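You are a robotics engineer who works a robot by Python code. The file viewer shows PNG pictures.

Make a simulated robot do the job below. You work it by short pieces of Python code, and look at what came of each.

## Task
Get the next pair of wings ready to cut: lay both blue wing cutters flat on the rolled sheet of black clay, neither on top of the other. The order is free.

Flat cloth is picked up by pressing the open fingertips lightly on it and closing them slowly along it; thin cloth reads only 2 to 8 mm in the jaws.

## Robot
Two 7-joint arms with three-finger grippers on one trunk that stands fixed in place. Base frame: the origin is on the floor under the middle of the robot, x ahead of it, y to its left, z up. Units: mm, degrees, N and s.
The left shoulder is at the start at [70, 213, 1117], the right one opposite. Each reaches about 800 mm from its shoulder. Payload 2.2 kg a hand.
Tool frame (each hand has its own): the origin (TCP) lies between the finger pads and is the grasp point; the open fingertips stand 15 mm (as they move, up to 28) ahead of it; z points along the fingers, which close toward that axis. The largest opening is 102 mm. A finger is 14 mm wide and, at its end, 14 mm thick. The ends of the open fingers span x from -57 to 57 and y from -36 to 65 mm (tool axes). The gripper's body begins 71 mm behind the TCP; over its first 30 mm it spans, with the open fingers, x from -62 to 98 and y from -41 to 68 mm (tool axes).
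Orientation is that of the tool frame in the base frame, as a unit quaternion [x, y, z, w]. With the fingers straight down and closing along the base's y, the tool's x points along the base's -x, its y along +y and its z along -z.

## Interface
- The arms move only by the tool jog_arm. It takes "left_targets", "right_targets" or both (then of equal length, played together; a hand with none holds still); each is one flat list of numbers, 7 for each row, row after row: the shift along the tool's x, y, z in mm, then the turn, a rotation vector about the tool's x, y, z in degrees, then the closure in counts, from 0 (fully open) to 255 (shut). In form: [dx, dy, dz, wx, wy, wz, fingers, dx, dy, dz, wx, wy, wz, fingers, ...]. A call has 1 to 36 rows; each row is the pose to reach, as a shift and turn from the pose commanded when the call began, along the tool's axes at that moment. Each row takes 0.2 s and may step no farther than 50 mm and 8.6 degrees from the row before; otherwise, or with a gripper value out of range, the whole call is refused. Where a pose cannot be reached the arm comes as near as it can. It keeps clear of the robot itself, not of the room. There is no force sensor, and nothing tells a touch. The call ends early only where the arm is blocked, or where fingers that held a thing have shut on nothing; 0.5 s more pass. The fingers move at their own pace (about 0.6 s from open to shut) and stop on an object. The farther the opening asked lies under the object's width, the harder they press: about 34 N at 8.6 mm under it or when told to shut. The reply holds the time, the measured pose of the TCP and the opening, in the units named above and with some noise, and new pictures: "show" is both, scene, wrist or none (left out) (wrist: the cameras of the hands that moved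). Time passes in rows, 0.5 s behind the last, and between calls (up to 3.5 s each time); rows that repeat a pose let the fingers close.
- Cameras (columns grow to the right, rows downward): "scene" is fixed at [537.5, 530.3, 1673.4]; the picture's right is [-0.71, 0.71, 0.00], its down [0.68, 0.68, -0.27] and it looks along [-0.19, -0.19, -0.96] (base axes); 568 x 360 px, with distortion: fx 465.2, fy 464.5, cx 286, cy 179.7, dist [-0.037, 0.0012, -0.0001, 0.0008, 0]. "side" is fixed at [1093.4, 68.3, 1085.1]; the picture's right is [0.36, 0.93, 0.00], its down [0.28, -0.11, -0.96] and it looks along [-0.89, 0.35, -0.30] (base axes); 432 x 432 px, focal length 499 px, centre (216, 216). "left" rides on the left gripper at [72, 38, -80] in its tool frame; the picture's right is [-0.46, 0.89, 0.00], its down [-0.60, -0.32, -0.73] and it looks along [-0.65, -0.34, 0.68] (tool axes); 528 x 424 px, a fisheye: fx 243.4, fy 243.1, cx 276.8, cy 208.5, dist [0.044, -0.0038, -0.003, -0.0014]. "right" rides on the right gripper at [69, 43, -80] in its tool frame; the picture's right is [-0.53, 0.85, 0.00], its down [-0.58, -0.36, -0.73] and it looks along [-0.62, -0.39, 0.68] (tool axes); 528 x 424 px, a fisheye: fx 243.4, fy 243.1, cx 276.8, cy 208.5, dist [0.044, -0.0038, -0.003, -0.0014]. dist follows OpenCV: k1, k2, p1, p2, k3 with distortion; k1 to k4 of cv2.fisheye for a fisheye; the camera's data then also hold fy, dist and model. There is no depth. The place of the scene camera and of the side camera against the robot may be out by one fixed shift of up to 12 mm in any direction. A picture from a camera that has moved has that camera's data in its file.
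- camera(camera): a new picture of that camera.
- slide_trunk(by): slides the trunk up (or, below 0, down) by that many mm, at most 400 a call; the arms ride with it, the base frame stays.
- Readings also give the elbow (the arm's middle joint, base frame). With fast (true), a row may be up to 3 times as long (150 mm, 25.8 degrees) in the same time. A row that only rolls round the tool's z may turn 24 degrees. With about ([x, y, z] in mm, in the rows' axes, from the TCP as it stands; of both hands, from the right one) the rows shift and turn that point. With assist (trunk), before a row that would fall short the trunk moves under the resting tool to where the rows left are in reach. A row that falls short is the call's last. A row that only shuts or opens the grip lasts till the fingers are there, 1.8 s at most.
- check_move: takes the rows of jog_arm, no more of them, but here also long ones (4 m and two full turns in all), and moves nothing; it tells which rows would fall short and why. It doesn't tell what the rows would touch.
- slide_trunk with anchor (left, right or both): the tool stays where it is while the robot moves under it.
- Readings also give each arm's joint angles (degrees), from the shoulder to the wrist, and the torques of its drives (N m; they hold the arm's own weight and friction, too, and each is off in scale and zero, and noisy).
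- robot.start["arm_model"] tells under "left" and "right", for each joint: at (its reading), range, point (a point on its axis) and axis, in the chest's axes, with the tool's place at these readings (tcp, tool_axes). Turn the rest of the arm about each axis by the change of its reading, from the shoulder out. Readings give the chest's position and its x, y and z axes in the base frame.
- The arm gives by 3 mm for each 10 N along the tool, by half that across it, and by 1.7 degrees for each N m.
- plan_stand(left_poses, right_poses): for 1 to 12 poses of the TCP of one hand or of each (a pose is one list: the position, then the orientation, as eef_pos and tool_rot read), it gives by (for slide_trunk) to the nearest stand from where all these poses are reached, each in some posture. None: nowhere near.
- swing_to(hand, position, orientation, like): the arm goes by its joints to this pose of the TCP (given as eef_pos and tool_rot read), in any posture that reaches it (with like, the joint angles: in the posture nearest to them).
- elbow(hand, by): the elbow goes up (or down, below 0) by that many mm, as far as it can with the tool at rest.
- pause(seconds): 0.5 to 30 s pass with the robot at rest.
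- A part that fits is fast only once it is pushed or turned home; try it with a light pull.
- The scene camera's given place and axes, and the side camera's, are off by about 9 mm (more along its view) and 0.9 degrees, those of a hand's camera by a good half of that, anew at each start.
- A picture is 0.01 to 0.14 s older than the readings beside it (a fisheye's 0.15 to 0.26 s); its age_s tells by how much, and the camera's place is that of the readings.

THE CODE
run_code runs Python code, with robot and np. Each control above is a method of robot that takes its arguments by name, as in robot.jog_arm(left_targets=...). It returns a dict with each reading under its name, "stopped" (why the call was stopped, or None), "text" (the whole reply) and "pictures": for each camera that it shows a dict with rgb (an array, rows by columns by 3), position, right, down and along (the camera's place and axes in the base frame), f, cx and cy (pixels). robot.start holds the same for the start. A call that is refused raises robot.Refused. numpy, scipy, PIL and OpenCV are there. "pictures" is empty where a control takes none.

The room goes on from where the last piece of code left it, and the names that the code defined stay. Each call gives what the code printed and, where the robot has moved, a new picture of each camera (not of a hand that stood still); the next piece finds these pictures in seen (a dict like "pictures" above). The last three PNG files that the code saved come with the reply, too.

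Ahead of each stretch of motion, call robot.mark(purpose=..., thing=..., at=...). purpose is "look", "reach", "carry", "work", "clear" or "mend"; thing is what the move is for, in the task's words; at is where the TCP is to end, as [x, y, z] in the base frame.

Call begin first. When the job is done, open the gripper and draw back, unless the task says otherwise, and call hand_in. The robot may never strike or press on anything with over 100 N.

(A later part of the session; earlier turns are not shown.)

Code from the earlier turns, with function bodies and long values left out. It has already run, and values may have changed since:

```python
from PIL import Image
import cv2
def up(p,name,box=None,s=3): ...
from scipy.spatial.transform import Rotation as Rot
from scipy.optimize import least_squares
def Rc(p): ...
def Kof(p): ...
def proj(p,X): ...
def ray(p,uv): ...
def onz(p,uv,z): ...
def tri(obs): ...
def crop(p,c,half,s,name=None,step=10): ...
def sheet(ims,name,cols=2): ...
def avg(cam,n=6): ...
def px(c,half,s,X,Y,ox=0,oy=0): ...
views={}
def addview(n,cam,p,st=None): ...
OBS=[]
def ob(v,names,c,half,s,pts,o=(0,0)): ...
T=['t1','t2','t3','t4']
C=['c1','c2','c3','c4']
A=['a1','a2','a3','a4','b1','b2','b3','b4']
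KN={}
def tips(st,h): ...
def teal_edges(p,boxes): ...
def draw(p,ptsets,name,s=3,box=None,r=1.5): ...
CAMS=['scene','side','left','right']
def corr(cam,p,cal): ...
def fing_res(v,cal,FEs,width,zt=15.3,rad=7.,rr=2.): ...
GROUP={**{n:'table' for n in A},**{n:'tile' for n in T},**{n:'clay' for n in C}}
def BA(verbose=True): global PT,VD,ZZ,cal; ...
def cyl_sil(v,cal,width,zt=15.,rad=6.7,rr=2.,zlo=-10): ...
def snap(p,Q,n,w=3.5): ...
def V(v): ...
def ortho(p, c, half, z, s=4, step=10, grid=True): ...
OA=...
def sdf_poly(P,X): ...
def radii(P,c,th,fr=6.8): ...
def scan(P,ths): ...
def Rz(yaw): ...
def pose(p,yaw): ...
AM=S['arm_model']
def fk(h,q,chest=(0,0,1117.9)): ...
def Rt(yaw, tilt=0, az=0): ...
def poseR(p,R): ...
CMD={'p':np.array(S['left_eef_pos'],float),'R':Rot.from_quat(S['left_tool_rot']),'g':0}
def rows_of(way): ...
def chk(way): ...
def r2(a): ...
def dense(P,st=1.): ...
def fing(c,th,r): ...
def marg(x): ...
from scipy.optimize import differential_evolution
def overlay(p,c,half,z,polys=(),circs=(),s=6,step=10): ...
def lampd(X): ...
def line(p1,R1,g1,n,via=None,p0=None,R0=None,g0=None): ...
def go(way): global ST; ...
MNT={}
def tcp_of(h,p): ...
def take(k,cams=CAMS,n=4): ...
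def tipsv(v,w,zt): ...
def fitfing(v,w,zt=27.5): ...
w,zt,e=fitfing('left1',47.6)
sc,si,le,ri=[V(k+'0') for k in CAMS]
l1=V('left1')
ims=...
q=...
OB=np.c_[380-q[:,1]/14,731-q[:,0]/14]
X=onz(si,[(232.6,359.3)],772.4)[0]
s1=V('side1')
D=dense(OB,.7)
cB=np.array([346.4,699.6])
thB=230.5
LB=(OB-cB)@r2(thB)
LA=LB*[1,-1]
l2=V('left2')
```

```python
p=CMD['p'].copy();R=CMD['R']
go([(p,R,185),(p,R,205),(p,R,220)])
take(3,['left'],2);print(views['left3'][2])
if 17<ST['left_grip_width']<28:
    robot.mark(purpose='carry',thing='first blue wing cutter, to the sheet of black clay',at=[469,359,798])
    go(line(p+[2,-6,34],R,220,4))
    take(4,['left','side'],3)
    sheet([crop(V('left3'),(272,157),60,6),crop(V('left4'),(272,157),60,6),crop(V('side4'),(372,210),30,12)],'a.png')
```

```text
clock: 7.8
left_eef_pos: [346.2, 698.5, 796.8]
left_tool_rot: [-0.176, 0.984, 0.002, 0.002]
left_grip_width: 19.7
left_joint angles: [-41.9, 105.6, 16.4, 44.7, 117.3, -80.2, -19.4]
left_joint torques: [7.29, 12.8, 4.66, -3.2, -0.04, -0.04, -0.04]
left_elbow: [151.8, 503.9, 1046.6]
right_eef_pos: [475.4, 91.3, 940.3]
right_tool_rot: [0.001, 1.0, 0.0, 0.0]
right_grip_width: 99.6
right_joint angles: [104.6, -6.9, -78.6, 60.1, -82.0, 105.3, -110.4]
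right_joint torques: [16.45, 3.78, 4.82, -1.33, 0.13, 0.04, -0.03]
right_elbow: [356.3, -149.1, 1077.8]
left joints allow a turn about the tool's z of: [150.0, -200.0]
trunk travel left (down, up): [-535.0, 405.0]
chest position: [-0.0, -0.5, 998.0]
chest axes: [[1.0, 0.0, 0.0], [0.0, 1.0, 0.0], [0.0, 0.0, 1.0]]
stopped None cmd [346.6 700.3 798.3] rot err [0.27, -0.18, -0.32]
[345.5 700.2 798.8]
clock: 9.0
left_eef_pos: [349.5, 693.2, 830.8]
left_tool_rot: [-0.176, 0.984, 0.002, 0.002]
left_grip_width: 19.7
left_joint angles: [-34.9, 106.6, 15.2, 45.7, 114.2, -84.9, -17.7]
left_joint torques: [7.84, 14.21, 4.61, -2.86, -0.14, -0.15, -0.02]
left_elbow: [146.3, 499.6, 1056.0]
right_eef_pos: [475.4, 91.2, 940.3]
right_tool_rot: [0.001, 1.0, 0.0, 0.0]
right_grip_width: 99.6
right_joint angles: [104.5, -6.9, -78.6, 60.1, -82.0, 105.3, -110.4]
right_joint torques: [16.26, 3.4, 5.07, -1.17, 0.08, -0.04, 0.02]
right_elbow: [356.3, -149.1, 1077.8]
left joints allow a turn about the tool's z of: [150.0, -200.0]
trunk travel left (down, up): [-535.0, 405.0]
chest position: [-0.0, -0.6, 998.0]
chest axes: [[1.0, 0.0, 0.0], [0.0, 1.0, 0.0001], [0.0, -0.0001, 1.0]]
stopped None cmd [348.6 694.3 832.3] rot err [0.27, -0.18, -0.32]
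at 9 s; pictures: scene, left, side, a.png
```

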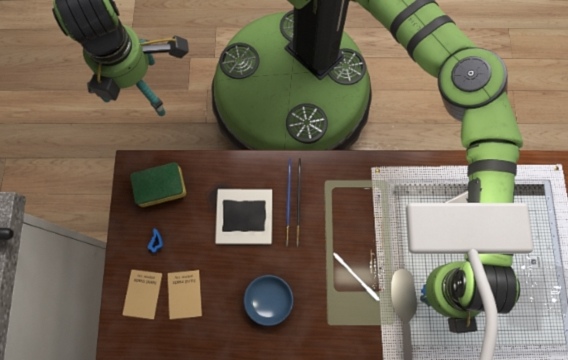

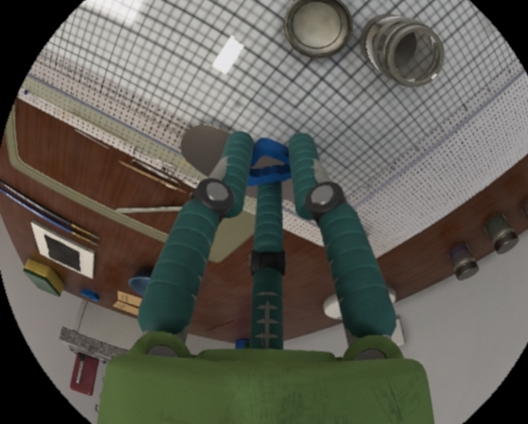

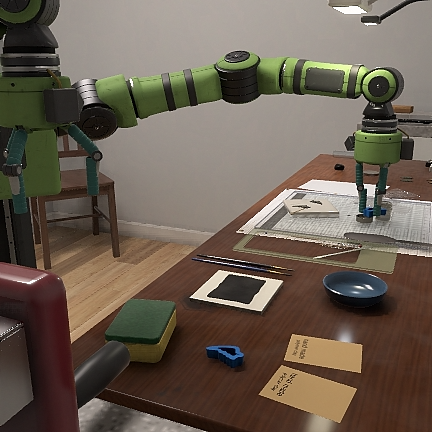

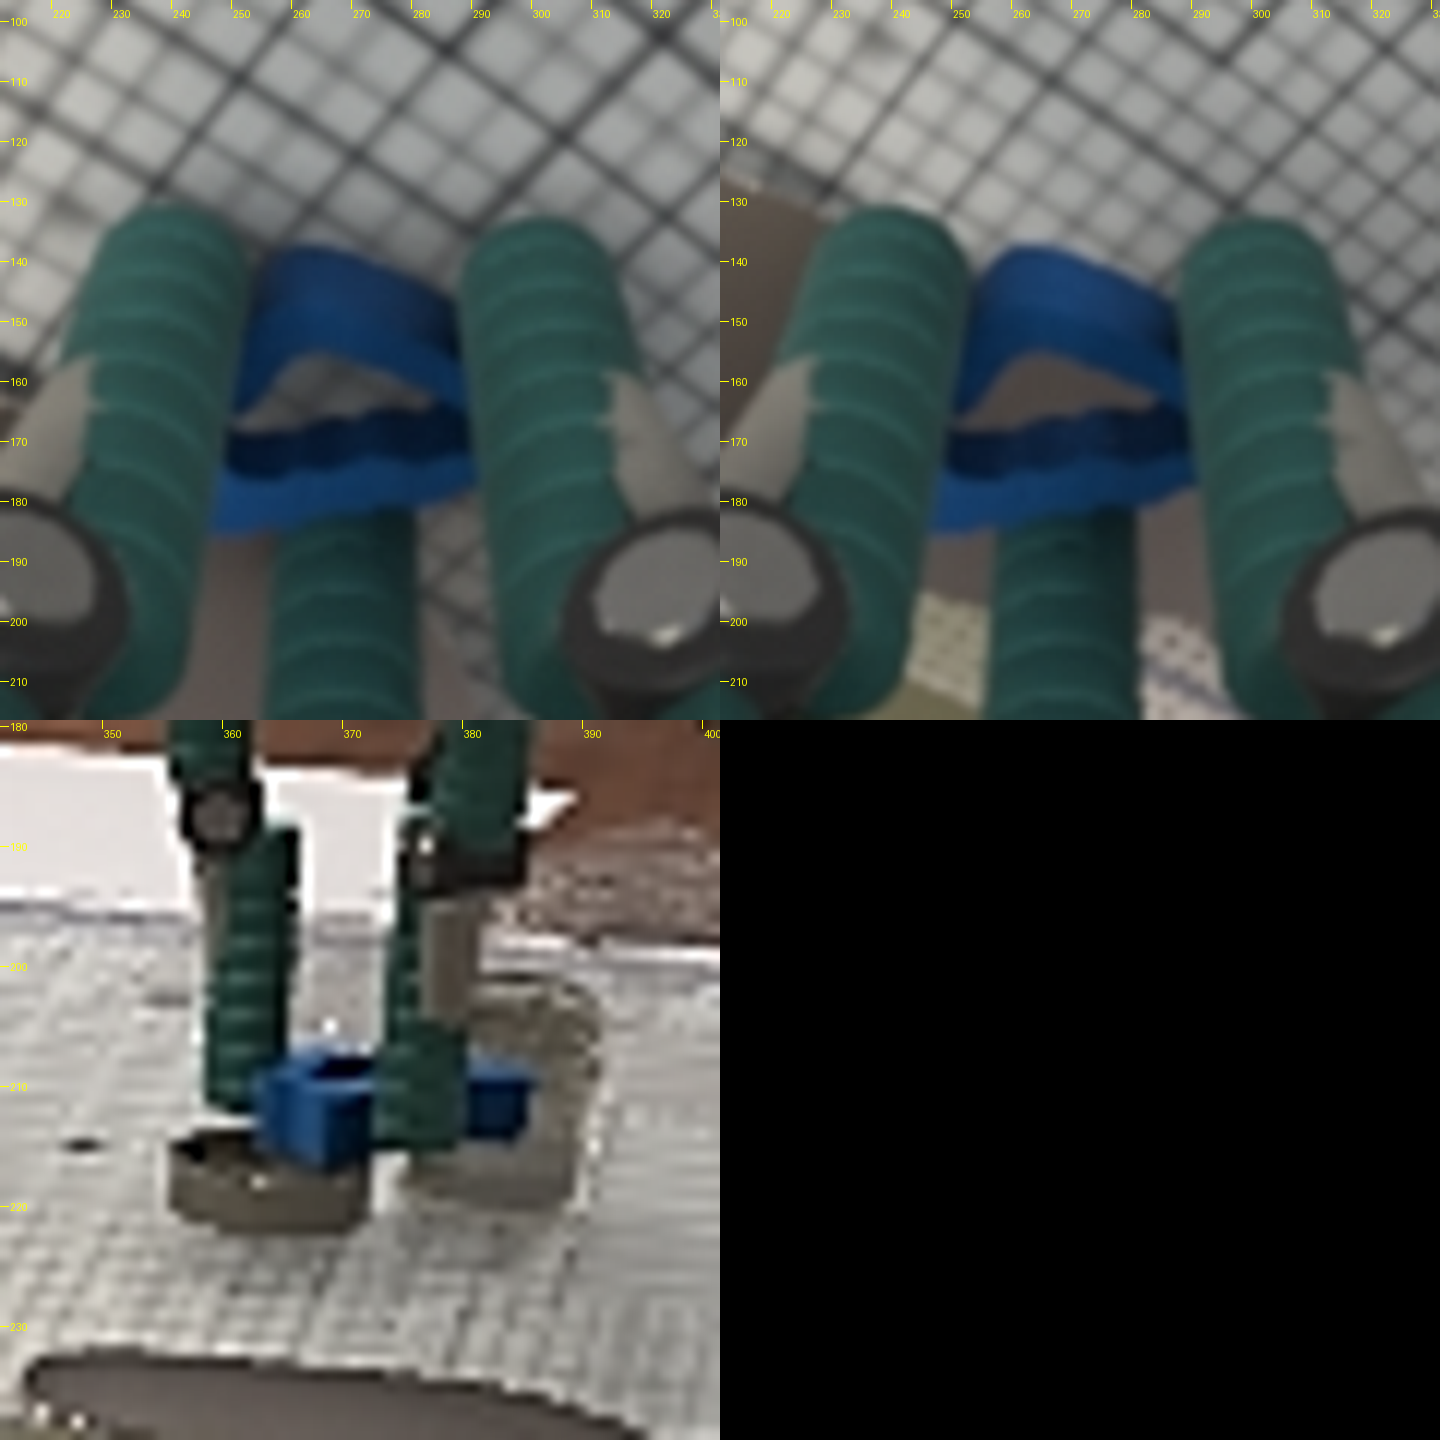

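```python
def clay_outline(p,z):
    im=np.array(ortho(p,(488,347),65,z,5,1000,False)).mean(2)
    n,lab=cv2.connectedComponents((im<125).astype(np.uint8)); cs,_=cv2.findContours((lab==lab[325,325]).astype(np.uint8),cv2.RETR_EXTERNAL,cv2.CHAIN_APPROX_NONE)
    q=cv2.approxPolyDP(cs[0],2,True)[:,0]; return np.c_[488+65-(q[:,1]+.5)/5,347+65-(q[:,0]+.5)/5]
CL=clay_outline(sc,ZZ['clay'])
r=differential_evolution(lambda x:-marg(x).min(),[(490,515),(320,345),(60,90),(460,485),(350,375),(200,232)],seed=1,maxiter=120,tol=1e-3,polish=False);PL=r.x;print(PL,marg(PL))
way=line((PL[3],PL[4],815),Rz(PL[5]-210),220,13,via=[(400,520,832),(PL[3]-6,PL[4]+15,838)])
sh=np.array([70,213,998.]);worst=1e9
for p,_,_ in way:
    w=p+[0,0,213.5]; d=np.linalg.norm(w-sh);u=(w-sh)/d
    a=(303**2-280**2+d*d)/(2*d);r=np.sqrt(303**2-a*a);e1=np.cross([0,0,1],u);e1/=np.linalg.norm(e1);e2=np.cross(u,e1)
    for ph in np.radians([0,30,45,60,90]):
        e=sh+a*u+r*(np.cos(ph)*e1+np.sin(ph)*e2); worst=min(worst,lampd(np.vstack([np.linspace(sh,e,20),np.linspace(e,w,20)])))
c=chk(way);print(worst,c['text'])
if worst>80 and 'every row is in reach' in c['text']:
    robot.mark(purpose='carry',thing='first blue wing cutter, to the sheet of black clay',at=[float(PL[3]),float(PL[4]),798])
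    go(way);take(5)
    sheet([crop(V('left5'),(272,150),120,3),overlay(V('left5'),(488,347),72,ZZ['clay'],[CL,np.array([PT[t][:2] for t in T])],s=5),crop(V('side5'),(236,275),60,6),crop(V('right5'),(470,60),60,6)],'a.png')
    up(V('left5'),'b.png',None,3)
```

```text
[499.4 335.2  85.1 469.  359.6 230.2] [9.5 9.5 9.5 9.5]
86.42147087746393 every row is in reach
clock: 11.8
left_eef_pos: [471.0, 357.9, 814.3]
left_tool_rot: [-0.178, 0.984, 0.0, 0.0]
left_grip_width: 19.7
left_joint angles: [-41.8, 129.2, 25.5, 97.2, 117.6, -65.9, 44.2]
left_joint torques: [11.81, 6.43, 6.17, -2.74, -0.13, -0.02, 0.02]
left_elbow: [223.7, 441.8, 1131.0]
right_eef_pos: [475.4, 91.3, 940.3]
right_tool_rot: [0.001, 1.0, 0.0, 0.0]
right_grip_width: 99.6
right_joint angles: [104.5, -6.9, -78.6, 60.2, -82.0, 105.3, -110.3]
right_joint torques: [16.18, 3.63, 4.89, -1.09, 0.11, -0.05, 0.04]
right_elbow: [356.3, -149.1, 1077.8]
left joints allow a turn about the tool's z of: [220.0, -140.0]
trunk travel left (down, up): [-535.0, 405.0]
chest position: [-0.6, 0.1, 998.8]
chest axes: [[1.0, 0.0, 0.0], [0.0, 1.0, 0.0], [0.0, 0.0, 1.0]]
stopped None cmd [469.  359.6 815. ] rot err [0.0, 0.0, 0.33]
at 12 s; pictures: scene, left, side, a.png, b.png
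```

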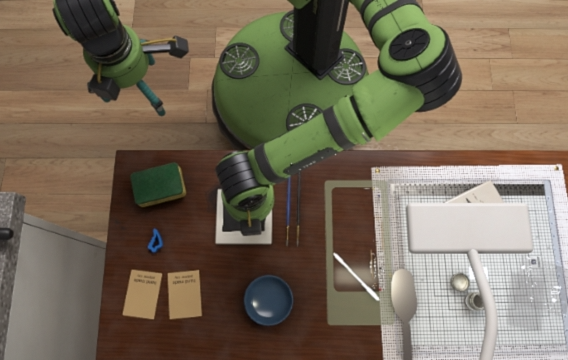

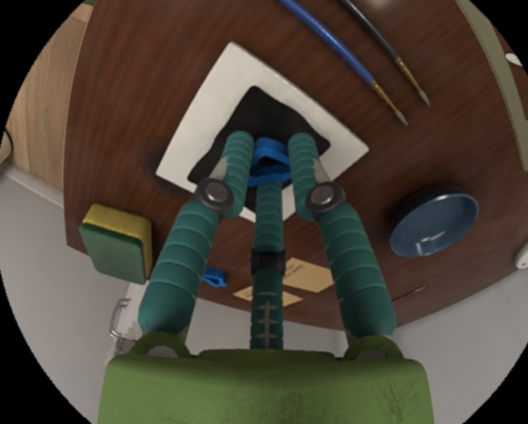

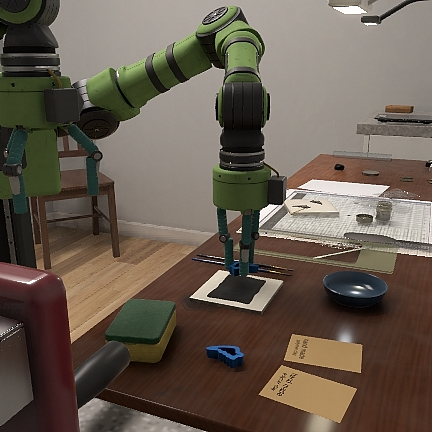

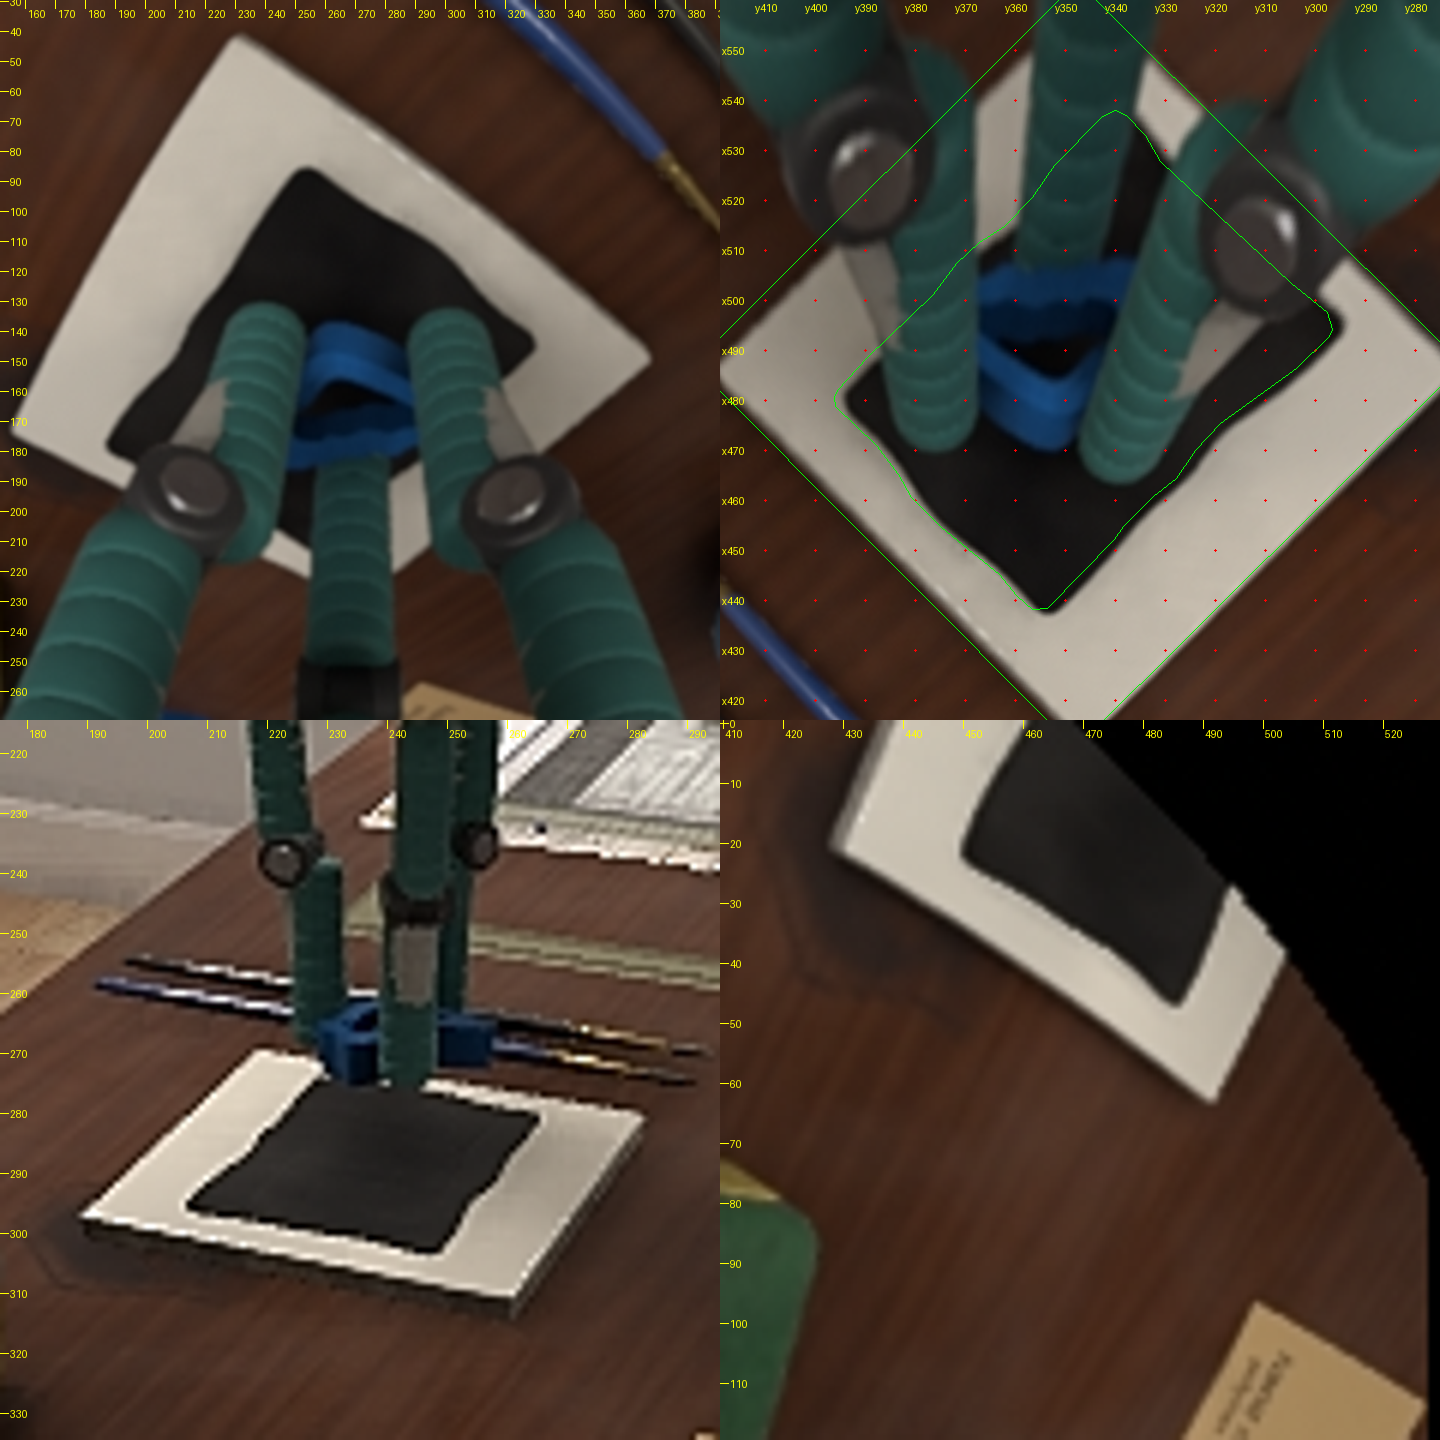

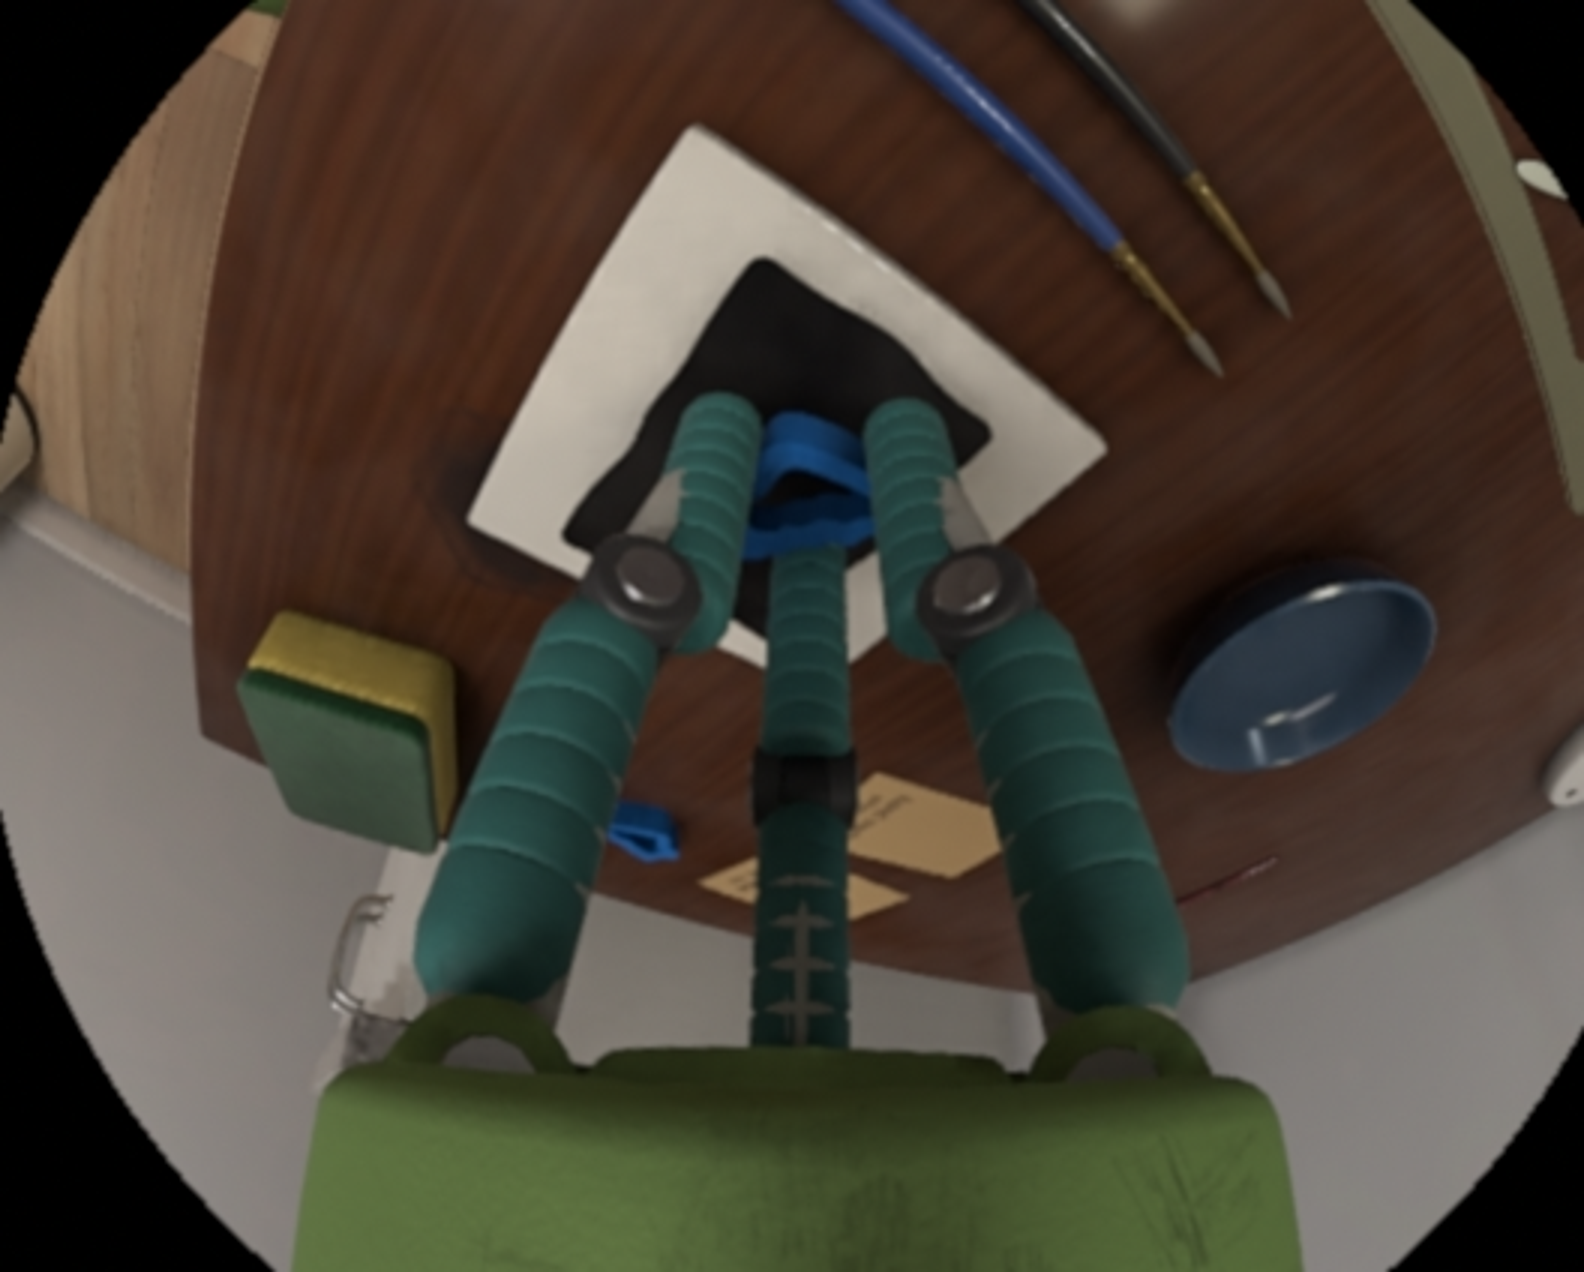

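```python
ob('left5',['t1','t2','t3','c1','c2','c3'],(272,150),120,3,[(9,438),(237,33),(654,358),(102,449),(303,162),(540,346)])
for n,q in {'b2':(879,772),'b4':(952,879),'a3':(910,897),'a1':(697,883)}.items(): OBS.append(('left5',n,np.array(q)/3-.5))
BA()
def tcpv(v):
    p=views[v][1]; q=corr(v,p,VD) if v in VD else p
    return tcp_of(views[v][0],q)[0]
print(views['left5'][2],tcpv('left5'),views['left1'][2],tcpv('left1'))
sc,si,le,ri=[V(k+'0') for k in CAMS]
CL=clay_outline(sc,ZZ['clay'])
r=differential_evolution(lambda x:-marg(x).min(),[(490,515),(320,345),(60,90),(460,485),(350,375),(229,232)],seed=1,maxiter=120,tol=1e-3,polish=False);PL=r.x;print(PL,marg(PL))
t=tcpv('left5');Dh=dense(LB@r2(230.5).T+t[:2],.7)
sheet([draw(p,[proj(p,np.c_[Dh,np.full(len(Dh),t[2]-z)]) for z in (19.2,30.6)],None,s,b,1) for p,s,b in((V('side5'),14,(212,245,272,290)),(V('left5'),7,(210,110,330,200)))],'a.png')
```

```text
scene0 rms 0.37 max 1.15 right2
side0 rms 0.23 max 0.78 left0
left0 rms 0.32 max 1.04 t2
right0 rms 0.24 max 0.86 t1
side1 rms 0.72 max 1.24 r1_1
left1 rms 0.31 max 0.65 t3
right1 rms 0.21 max 0.49 t1
left5 rms 0.27 max 0.88 t1
left finger rms 0.31
right finger rms 0.21
{'scene': [-14.0, 6.58, 9.85, 0.53, -0.15, 0.02], 'side': [0.71, 0.46, -8.2, 0.03, -0.44, -0.23], 'left': [2.68, 5.28, 3.57, 0.08, -0.21, -0.19], 'right': [-1.71, 1.51, -2.99, 0.22, -0.17, -0.24]}
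{'Btop': np.float64(779.3116113543032), 'clay': np.float64(766.9599374118751), 'table': np.float64(760.1801976030715), 'tile': np.float64(765.6274815635016)} {'Btop': np.float64(0.9338156768118241), 'clay': np.float64(0.7444453639453498), 'table': np.float64(0.9289846106974216), 'tile': np.float64(0.7609553971316565)} [ 14.9   6.9 102.9]
{'Bc': [355.7, 685.6, 779.3], 'Bsh': [337.9, 696.6, 779.4], 'Btip': [358.5, 718.3, 779.3], 'a1': [712.5, 268.1, 760.1], 'a2': [675.1, 316.0, 760.2], 'a3': [742.6, 368.6, 760.1], 'a4': [780.1, 320.6, 760.3], 'b1': [667.8, 322.7, 760.2], 'b2': [620.4, 361.1, 760.1], 'b3': [674.6, 427.4, 760.1], 'b4': [722.0, 389.1, 760.3], 'c1': [495.0, 294.0, 767.0], 'c2': [435.7, 354.7, 767.0], 'c3': [480.5, 397.0, 767.0], 'c4': [539.3, 339.9, 767.0], 't1': [487.4, 270.2, 765.8], 't2': [410.6, 347.6, 765.6], 't3': [487.0, 423.6, 765.3], 't4': [564.2, 347.1, 765.7]}
[470.3 358.3 815.3] [469.7 359.7 816. ] [348.1 697.9 834.1] [347.8 696.9 834.2]
[499.7 334.8  85.1 469.2 359.1 230.1] [9.4 9.4 9.6 9.5]
at 12 s; pictures: a.png
```

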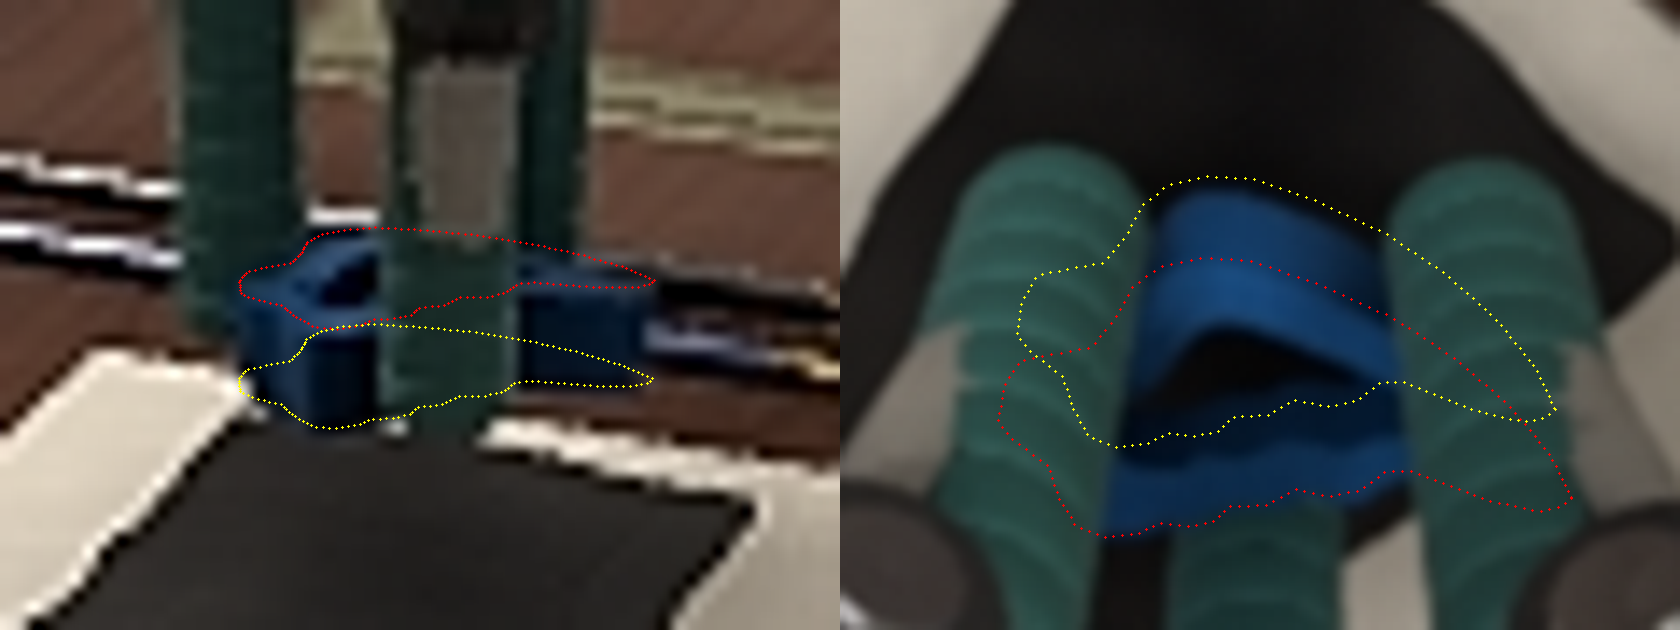

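```python
robot.mark(purpose='carry',thing='first blue wing cutter, onto the sheet of black clay',at=[468.6,359.2,797.6])
go(line((468.6,359.2,797.6),CMD['R'],220,4));take(6,['left','side'])
Dh=dense(LB@r2(230.5).T+PL[3:5],.7);print(views['left6'][2])
sheet([draw(p,[proj(p,np.c_[Dh,np.full(len(Dh),z)]) for z in (779.3,767.5)]+[proj(p,np.c_[dense(CL),np.full(len(dense(CL)),767)])],None,s,b,1) for p,s,b in((V('side6'),12,(200,255,272,310)),(V('left6'),5,(175,85,345,215)))],'a.png')
```

```text
clock: 12.7
left_eef_pos: [469.6, 359.2, 798.5]
left_tool_rot: [-0.178, 0.984, 0.0, 0.0]
left_grip_width: 19.7
left_joint angles: [-43.7, 129.0, 25.1, 97.6, 116.5, -63.6, 44.6]
left_joint torques: [11.32, 6.17, 5.92, -2.64, -0.08, 0.11, 0.01]
left_elbow: [224.8, 442.0, 1126.5]
right_eef_pos: [475.3, 91.3, 940.3]
right_tool_rot: [0.001, 1.0, 0.0, 0.0]
right_grip_width: 99.6
right_joint angles: [104.5, -6.8, -78.6, 60.2, -82.0, 105.3, -110.3]
right_joint torques: [16.2, 3.54, 5.03, -1.06, 0.16, -0.04, 0.01]
right_elbow: [356.3, -149.1, 1077.8]
left joints allow a turn about the tool's z of: [220.0, -140.0]
trunk travel left (down, up): [-535.0, 405.0]
chest position: [-0.7, 0.1, 998.8]
chest axes: [[1.0, 0.0, 0.0002], [0.0, 1.0, 0.0], [-0.0002, 0.0, 1.0]]
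stopped None cmd [468.6 359.2 797.6] rot err [0.0, 0.0, 0.33]
[468.9 360.1 798.2]
at 13 s; pictures: scene, left, side, a.png
```

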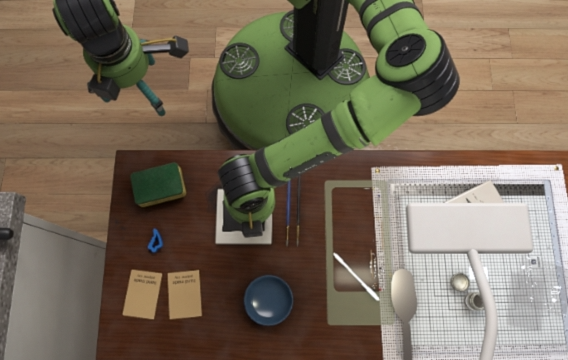

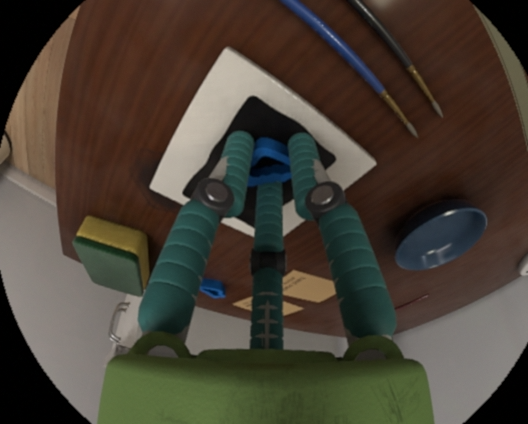

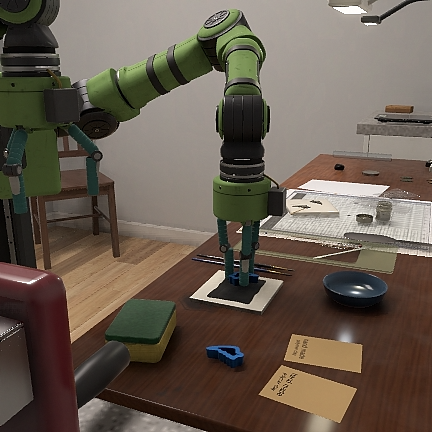

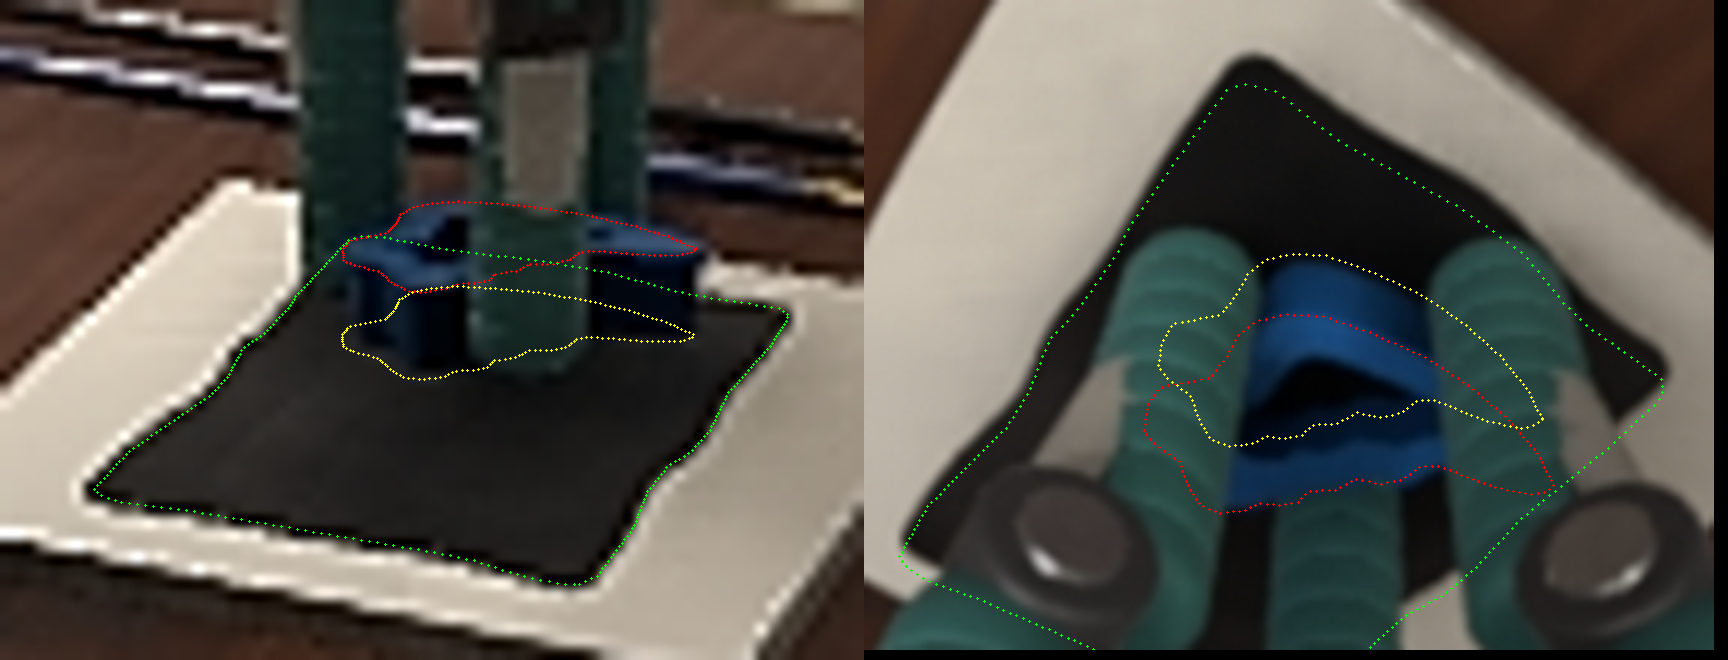

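```python
zA=ZZ['table']+11.6
OA2=OA+[-1.2,0.2]
s=least_squares(lambda x:sdf_poly(LA@r2(x[2]).T+x[:2],dense(OA2)),[642.5,266,68]);print(s.x,s.fun.mean(),s.fun.std());cA=s.x[:2];thA=s.x[2]
sheet([overlay(p,cA,35,zA,[LA@r2(thA).T+cA],fing(cA,thA,27),8) for p in (sc,si,V('right1'))],'a.png',3)
p=CMD['p'].copy();R=CMD['R']
w1=[(p,R,195),(p,R,172)]
RA=Rt(thA-90,1.5,5);pA=np.r_[cA,zA-8.7]-RA.apply([0,0,27.8])
w2=line(pA+[0,0,28],RA,145,9,via=[p+[0,0,50],pA+[-15,8,42]],p0=p+[0,0,16],g0=172)
print(pA,chk(w1+[(p+[0,0,16],R,172)]+w2+[(pA,RA,158)])['text'])
```

```text
[641.8 265.6  67.1] 0.11095109855743776 0.4890366716381738
[641.1 265.5 790.9] left hand would fall short: row 9, 10, 11, 12, 13 (row 9: joint 1, 2 at its end (1 is at the shoulder); short by 18.0 mm and 3.0 degrees; another posture of the arm reaches the last pose; with assist the robot looks for a place from which the rows are in reach)
at 13 s; pictures: scene, side, a.png
```

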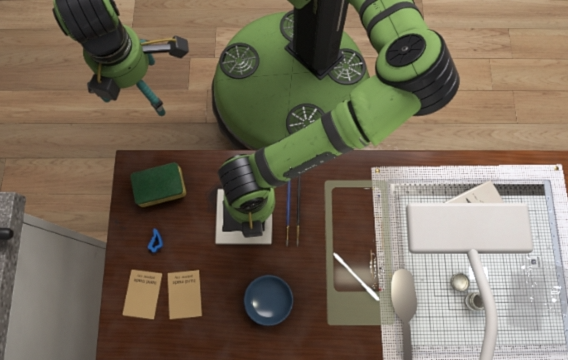

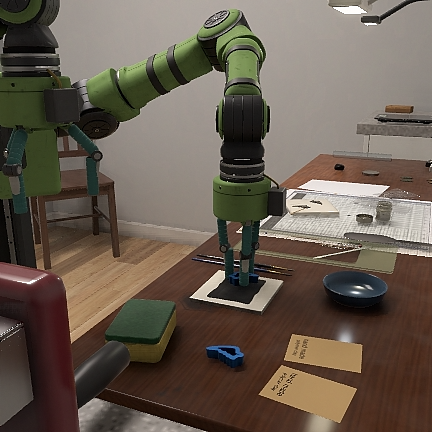

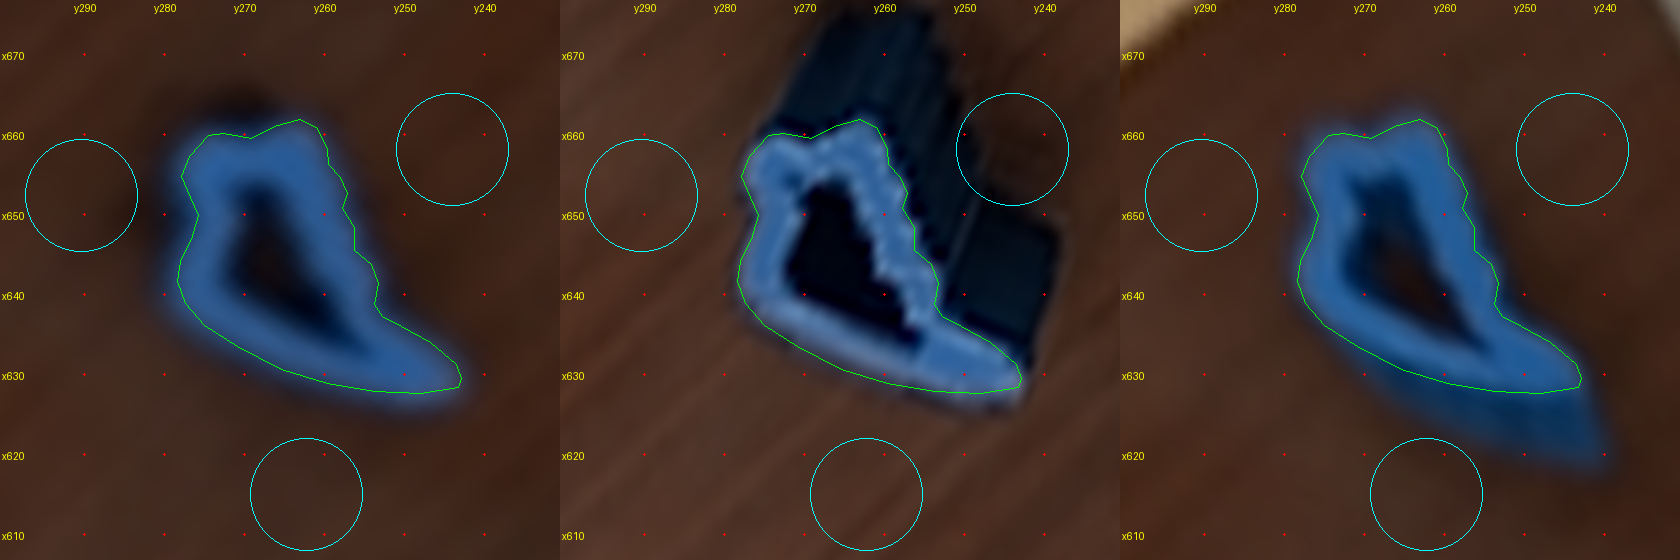

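```python
CH=np.array(ST['chest position']);q0=np.array(ST['left_joint angles']);RG=np.array(AM['left']['range'])
print(fk('left',q0,CH)[0])
def ik(p,R,qi,fix=None,w=.02):
    def f(q):
        t,M,_=fk('left',q,CH); r=np.r_[t-p,3*np.degrees((Rot.from_matrix(M)*R.inv()).as_rotvec()),w*(q-qi)]
        return r if fix is None else np.r_[r,3*(q[fix[0]]-fix[1])]
    s=least_squares(f,np.clip(qi,RG[:,0]+4,RG[:,1]-4),bounds=(RG[:,0]+3,RG[:,1]-3));return s.x,np.abs(s.fun[:6]).max()
def evalsw(qa,qb,show=False):
    Tp=[];L=1e9;zmin=1e9;rh=1e9;tl=0
    for t in np.linspace(0,1,21):
        p,M,J=fk('left',qa+(qb-qa)*t,CH);Tp.append(p)
        X=np.vstack([np.linspace(J[1],J[3],12),np.linspace(J[3],J[5],12),np.linspace(J[5],p,10)])
        L=min(L,lampd(X));zmin=min(zmin,(p+M@[0,0,28])[2]-30*np.hypot(*M[:2,2]));tl=max(tl,np.degrees(np.arccos(-M[2,2].clip(-1,1))))
        rh=min(rh,np.linalg.norm(X[:,:2]-[475,91],axis=1).min())
        if show: print(round(t,2),p,J[3],J[5],round(np.degrees(np.arccos(-M[2,2].clip(-1,1)))))
    Tp=np.array(Tp);d=Tp[-1]-Tp[0];tt=np.clip((Tp-Tp[0])@d/(d@d),0,1)
    return dict(len=round(np.linalg.norm(np.diff(Tp,axis=0),axis=1).sum()),dev=round(np.linalg.norm(Tp-Tp[0]-tt[:,None]*d,axis=1).max()),lamp=round(L),zmin=round(zmin),rh=round(rh),tilt=round(tl))
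for ps in [(469,359,875),(500,340,875),(430,330,875)]:
    qa,e=ik(np.array(ps),Rz(10),q0);print('start',ps,qa,e)
    for j3 in (-140,-120,-100,-80,-60,-40,-20,0,20):
        qb,e=ik(np.array([630,270,870]),Rt(-23,3,5),np.array([100,20,j3,40,90,-80,0.]),(2,j3));print(qb,round(e,1),evalsw(qa,qb))
```

```text
[469.  358.9 799.2]
start (469, 359, 875) [-36.  128.8  28.7  94.9 120.2 -75.2  32.3] 0.0023767012202819964
[ 115.    20.  -140.    44.4  134.7  -79.2  -12.5] 0.0 {'len': 795, 'dev': 209, 'lamp': 91, 'zmin': 625, 'rh': 178, 'tilt': 45}
[ 109.2   24.5 -120.    44.4  116.5  -85.3   -8.1] 0.0 {'len': 763, 'dev': 210, 'lamp': 81, 'zmin': 646, 'rh': 200, 'tilt': 38}
[ 102.4   26.7 -100.    44.4   99.7  -92.    -5.9] 0.0 {'len': 746, 'dev': 216, 'lamp': 75, 'zmin': 663, 'rh': 203, 'tilt': 32}
[ 95.1  26.7 -80.   44.4  83.2 -99.1  -5.7] 0.0 {'len': 744, 'dev': 225, 'lamp': 71, 'zmin': 677, 'rh': 203, 'tilt': 27}
[  88.2   24.5  -60.    44.4   66.  -105.9   -7.7] 0.0 {'len': 755, 'dev': 235, 'lamp': 62, 'zmin': 688, 'rh': 201, 'tilt': 22}
[  82.6   20.   -40.1   44.1   47.  -112.   -12.1] 0.4 {'len': 782, 'dev': 250, 'lamp': 54, 'zmin': 695, 'rh': 194, 'tilt': 18}
[  84.8   11.1  -20.2   30.4   23.2 -112.   -22.6] 8.9 {'len': 894, 'dev': 294, 'lamp': 36, 'zmin': 685, 'rh': 174, 'tilt': 19}
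[  85.5    5.9   -0.    27.     0.6 -112.   -28.6] 9.3 {'len': 978, 'dev': 328, 'lamp': 21, 'zmin': 687, 'rh': 163, 'tilt': 24}
[  85.     0.8   20.2   29.9  -21.9 -112.   -34.5] 8.9 {'len': 1055, 'dev': 357, 'lamp': 9, 'zmin': 689, 'rh': 151, 'tilt': 30}
start (500, 340, 875) [-42.4 134.7  32.5  87.9 123.3 -74.6  31.4] 0.005148057987550131
[ 115.    20.  -140.    44.4  134.7  -79.2  -12.5] 0.0 {'len': 900, 'dev': 261, 'lamp': 69, 'zmin': 619, 'rh': 190, 'tilt': 45}
[ 109.2   24.5 -120.    44.4  116.5  -85.3   -8.1] 0.0 {'len': 870, 'dev': 266, 'lamp': 62, 'zmin': 639, 'rh': 200, 'tilt': 38}
[ 102.4   26.7 -100.    44.4   99.7  -92.    -5.9] 0.0 {'len': 855, 'dev': 273, 'lamp': 60, 'zmin': 657, 'rh': 203, 'tilt': 32}
[ 95.1  26.7 -80.   44.4  83.2 -99.1  -5.7] 0.0 {'len': 854, 'dev': 281, 'lamp': 50, 'zmin': 671, 'rh': 203, 'tilt': 27}
[  88.2   24.5  -60.    44.4   66.  -105.9   -7.7] 0.0 {'len': 866, 'dev': 291, 'lamp': 43, 'zmin': 681, 'rh': 201, 'tilt': 22}
[  82.6   20.   -40.1   44.1   47.  -112.   -12.1] 0.4 {'len': 893, 'dev': 305, 'lamp': 37, 'zmin': 686, 'rh': 194, 'tilt': 18}
[  84.8   11.1  -20.2   30.4   23.2 -112.   -22.6] 8.9 {'len': 1012, 'dev': 348, 'lamp': 17, 'zmin': 673, 'rh': 174, 'tilt': 18}
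[  85.5    5.9   -0.    27.     0.6 -112.   -28.6] 9.3 {'len': 1097, 'dev': 381, 'lamp': 1, 'zmin': 673, 'rh': 163, 'tilt': 24}
[  85.     0.8   20.2   29.9  -21.9 -112.   -34.5] 8.9 {'len': 1171, 'dev': 409, 'lamp': 0, 'zmin': 675, 'rh': 151, 'tilt': 30}
start (430, 330, 875) [-29.3 126.5  26.6 107.5 118.4 -74.1  41. ] 0.0021316742584076565
[ 115.    20.  -140.    44.4  134.7  -79.2  -12.5] 0.0 {'len': 698, 'dev': 192, 'lamp': 111, 'zmin': 642, 'rh': 164, 'tilt': 46}
[ 109.2   24.5 -120.    44.4  116.5  -85.3   -8.1] 0.0 {'len': 667, 'dev': 178, 'lamp': 104, 'zmin': 662, 'rh': 200, 'tilt': 39}
[ 102.4   26.7 -100.    44.4   99.7  -92.    -5.9] 0.0 {'len': 651, 'dev': 186, 'lamp': 94, 'zmin': 680, 'rh': 203, 'tilt': 32}
[ 95.1  26.7 -80.   44.4  83.2 -99.1  -5.7] 0.0 {'len': 651, 'dev': 199, 'lamp': 85, 'zmin': 695, 'rh': 203, 'tilt': 27}
[  88.2   24.5  -60.    44.4   66.  -105.9   -7.7] 0.0 {'len': 666, 'dev': 214, 'lamp': 79, 'zmin': 708, 'rh': 201, 'tilt': 22}
[  82.6   20.   -40.1   44.1   47.  -112.   -12.1] 0.4 {'len': 697, 'dev': 234, 'lamp': 68, 'zmin': 717, 'rh': 194, 'tilt': 19}
[  84.8   11.1  -20.2   30.4   23.2 -112.   -22.6] 8.9 {'len': 815, 'dev': 283, 'lamp': 48, 'zmin': 712, 'rh': 174, 'tilt': 23}
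[  85.5    5.9   -0.    27.     0.6 -112.   -28.6] 9.3 {'len': 911, 'dev': 323, 'lamp': 32, 'zmin': 716, 'rh': 163, 'tilt': 29}
[  85.     0.8   20.2   29.9  -21.9 -112.   -34.5] 8.9 {'len': 1004, 'dev': 357, 'lamp': 26, 'zmin': 718, 'rh': 151, 'tilt': 36}
at 13 s; pictures: none, as the robot has not moved
```

```python
import time
p=CMD['p'].copy();R=CMD['R'];t0=time.time();OKS=[]
for z in (835,880):
    print('z',z)
    for x in (400,370,340,310,280,250):
        row=''
        for y in (300,340,380,420,460,500,540):
            c=chk([(p+[0,0,25],R,172),((x,y,z),Rz(0),160),(pA+[0,0,35],RA,150),(pA,RA,150)])
            ok='every row is in reach' in c['text'];row+=' #' if ok else ' .'
            if ok:OKS.append((x,y,z))
        print(x,row)
print(time.time()-t0)
```

```text
z 835
400  . . . . . . .
370  . . . . . # #
340  . . . # # # #
310  . # # # # # #
280  . # # # # . #
250  . . # # # # #
z 880
400  . . . . . . .
370  . . . . . . .
340  . . . # # . #
310  . . # # # # #
280  . # # # # # #
250  . # # # # # #
26.09209132194519
at 13 s; pictures: scene, side
```

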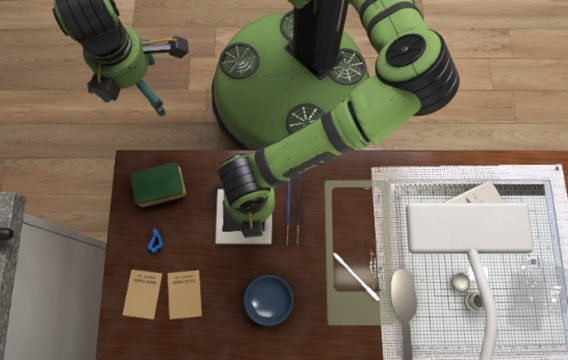

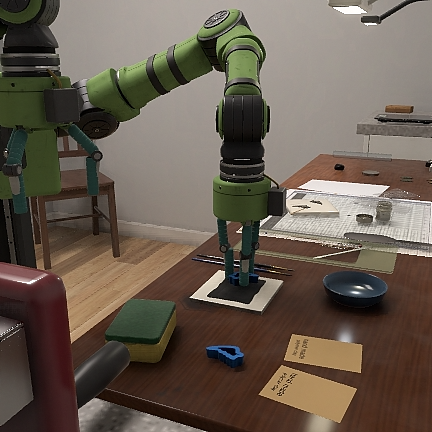

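```python
p=CMD['p'].copy();R=CMD['R'];VIA=np.array([322,418,842.])
way=[(p,R,195),(p,R,172),(p+[0,0,2],R,170),(p+[0,0,14],R,170)]+line(VIA,Rz(5),160,7,via=[p+[-20,8,48]],p0=p+[0,0,27],g0=170)
c=chk(way+[(pA+[0,0,35],RA,150),(pA,RA,150)]);print(c['text'])
if 'every row is in reach' in c['text']:
    robot.mark(purpose='clear',thing='first blue wing cutter on the clay',at=VIA.tolist())
    go(way);take(7)
    sheet([overlay(V(v),(488,347),60,z,[P],s=5) for v in ('scene7','left7') for z,P in ((767,CL),(779.2,LB@r2(230.5).T+PL[3:5]))],'a.png')
```

```text
every row is in reach
clock: 16.4
left_eef_pos: [320.3, 416.2, 840.6]
left_tool_rot: [-0.045, 0.999, 0.002, -0.001]
left_grip_width: 36.4
left_joint angles: [26.1, 108.4, -25.4, 123.0, 104.9, -82.8, 29.1]
left_joint torques: [5.42, 10.32, 6.44, -2.13, 0.01, -0.03, -0.1]
left_elbow: [58.0, 505.1, 1081.8]
right_eef_pos: [475.3, 91.4, 940.3]
right_tool_rot: [0.001, 1.0, 0.0, 0.0]
right_grip_width: 99.6
right_joint angles: [104.6, -6.9, -78.5, 60.1, -81.9, 105.4, -110.4]
right_joint torques: [16.29, 4.05, 4.84, -0.76, 0.1, -0.05, -0.01]
right_elbow: [356.3, -149.1, 1077.8]
left joints allow a turn about the tool's z of: [200.0, -170.0]
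trunk travel left (down, up): [-535.0, 405.0]
chest position: [0.5, -0.5, 996.5]
chest axes: [[1.0, 0.0, 0.0001], [0.0, 1.0, 0.0], [-0.0001, 0.0, 1.0]]
stopped None cmd [322. 418. 842.] rot err [0.22, 0.12, 0.16]
at 16 s; pictures: scene, left, side, a.png
```

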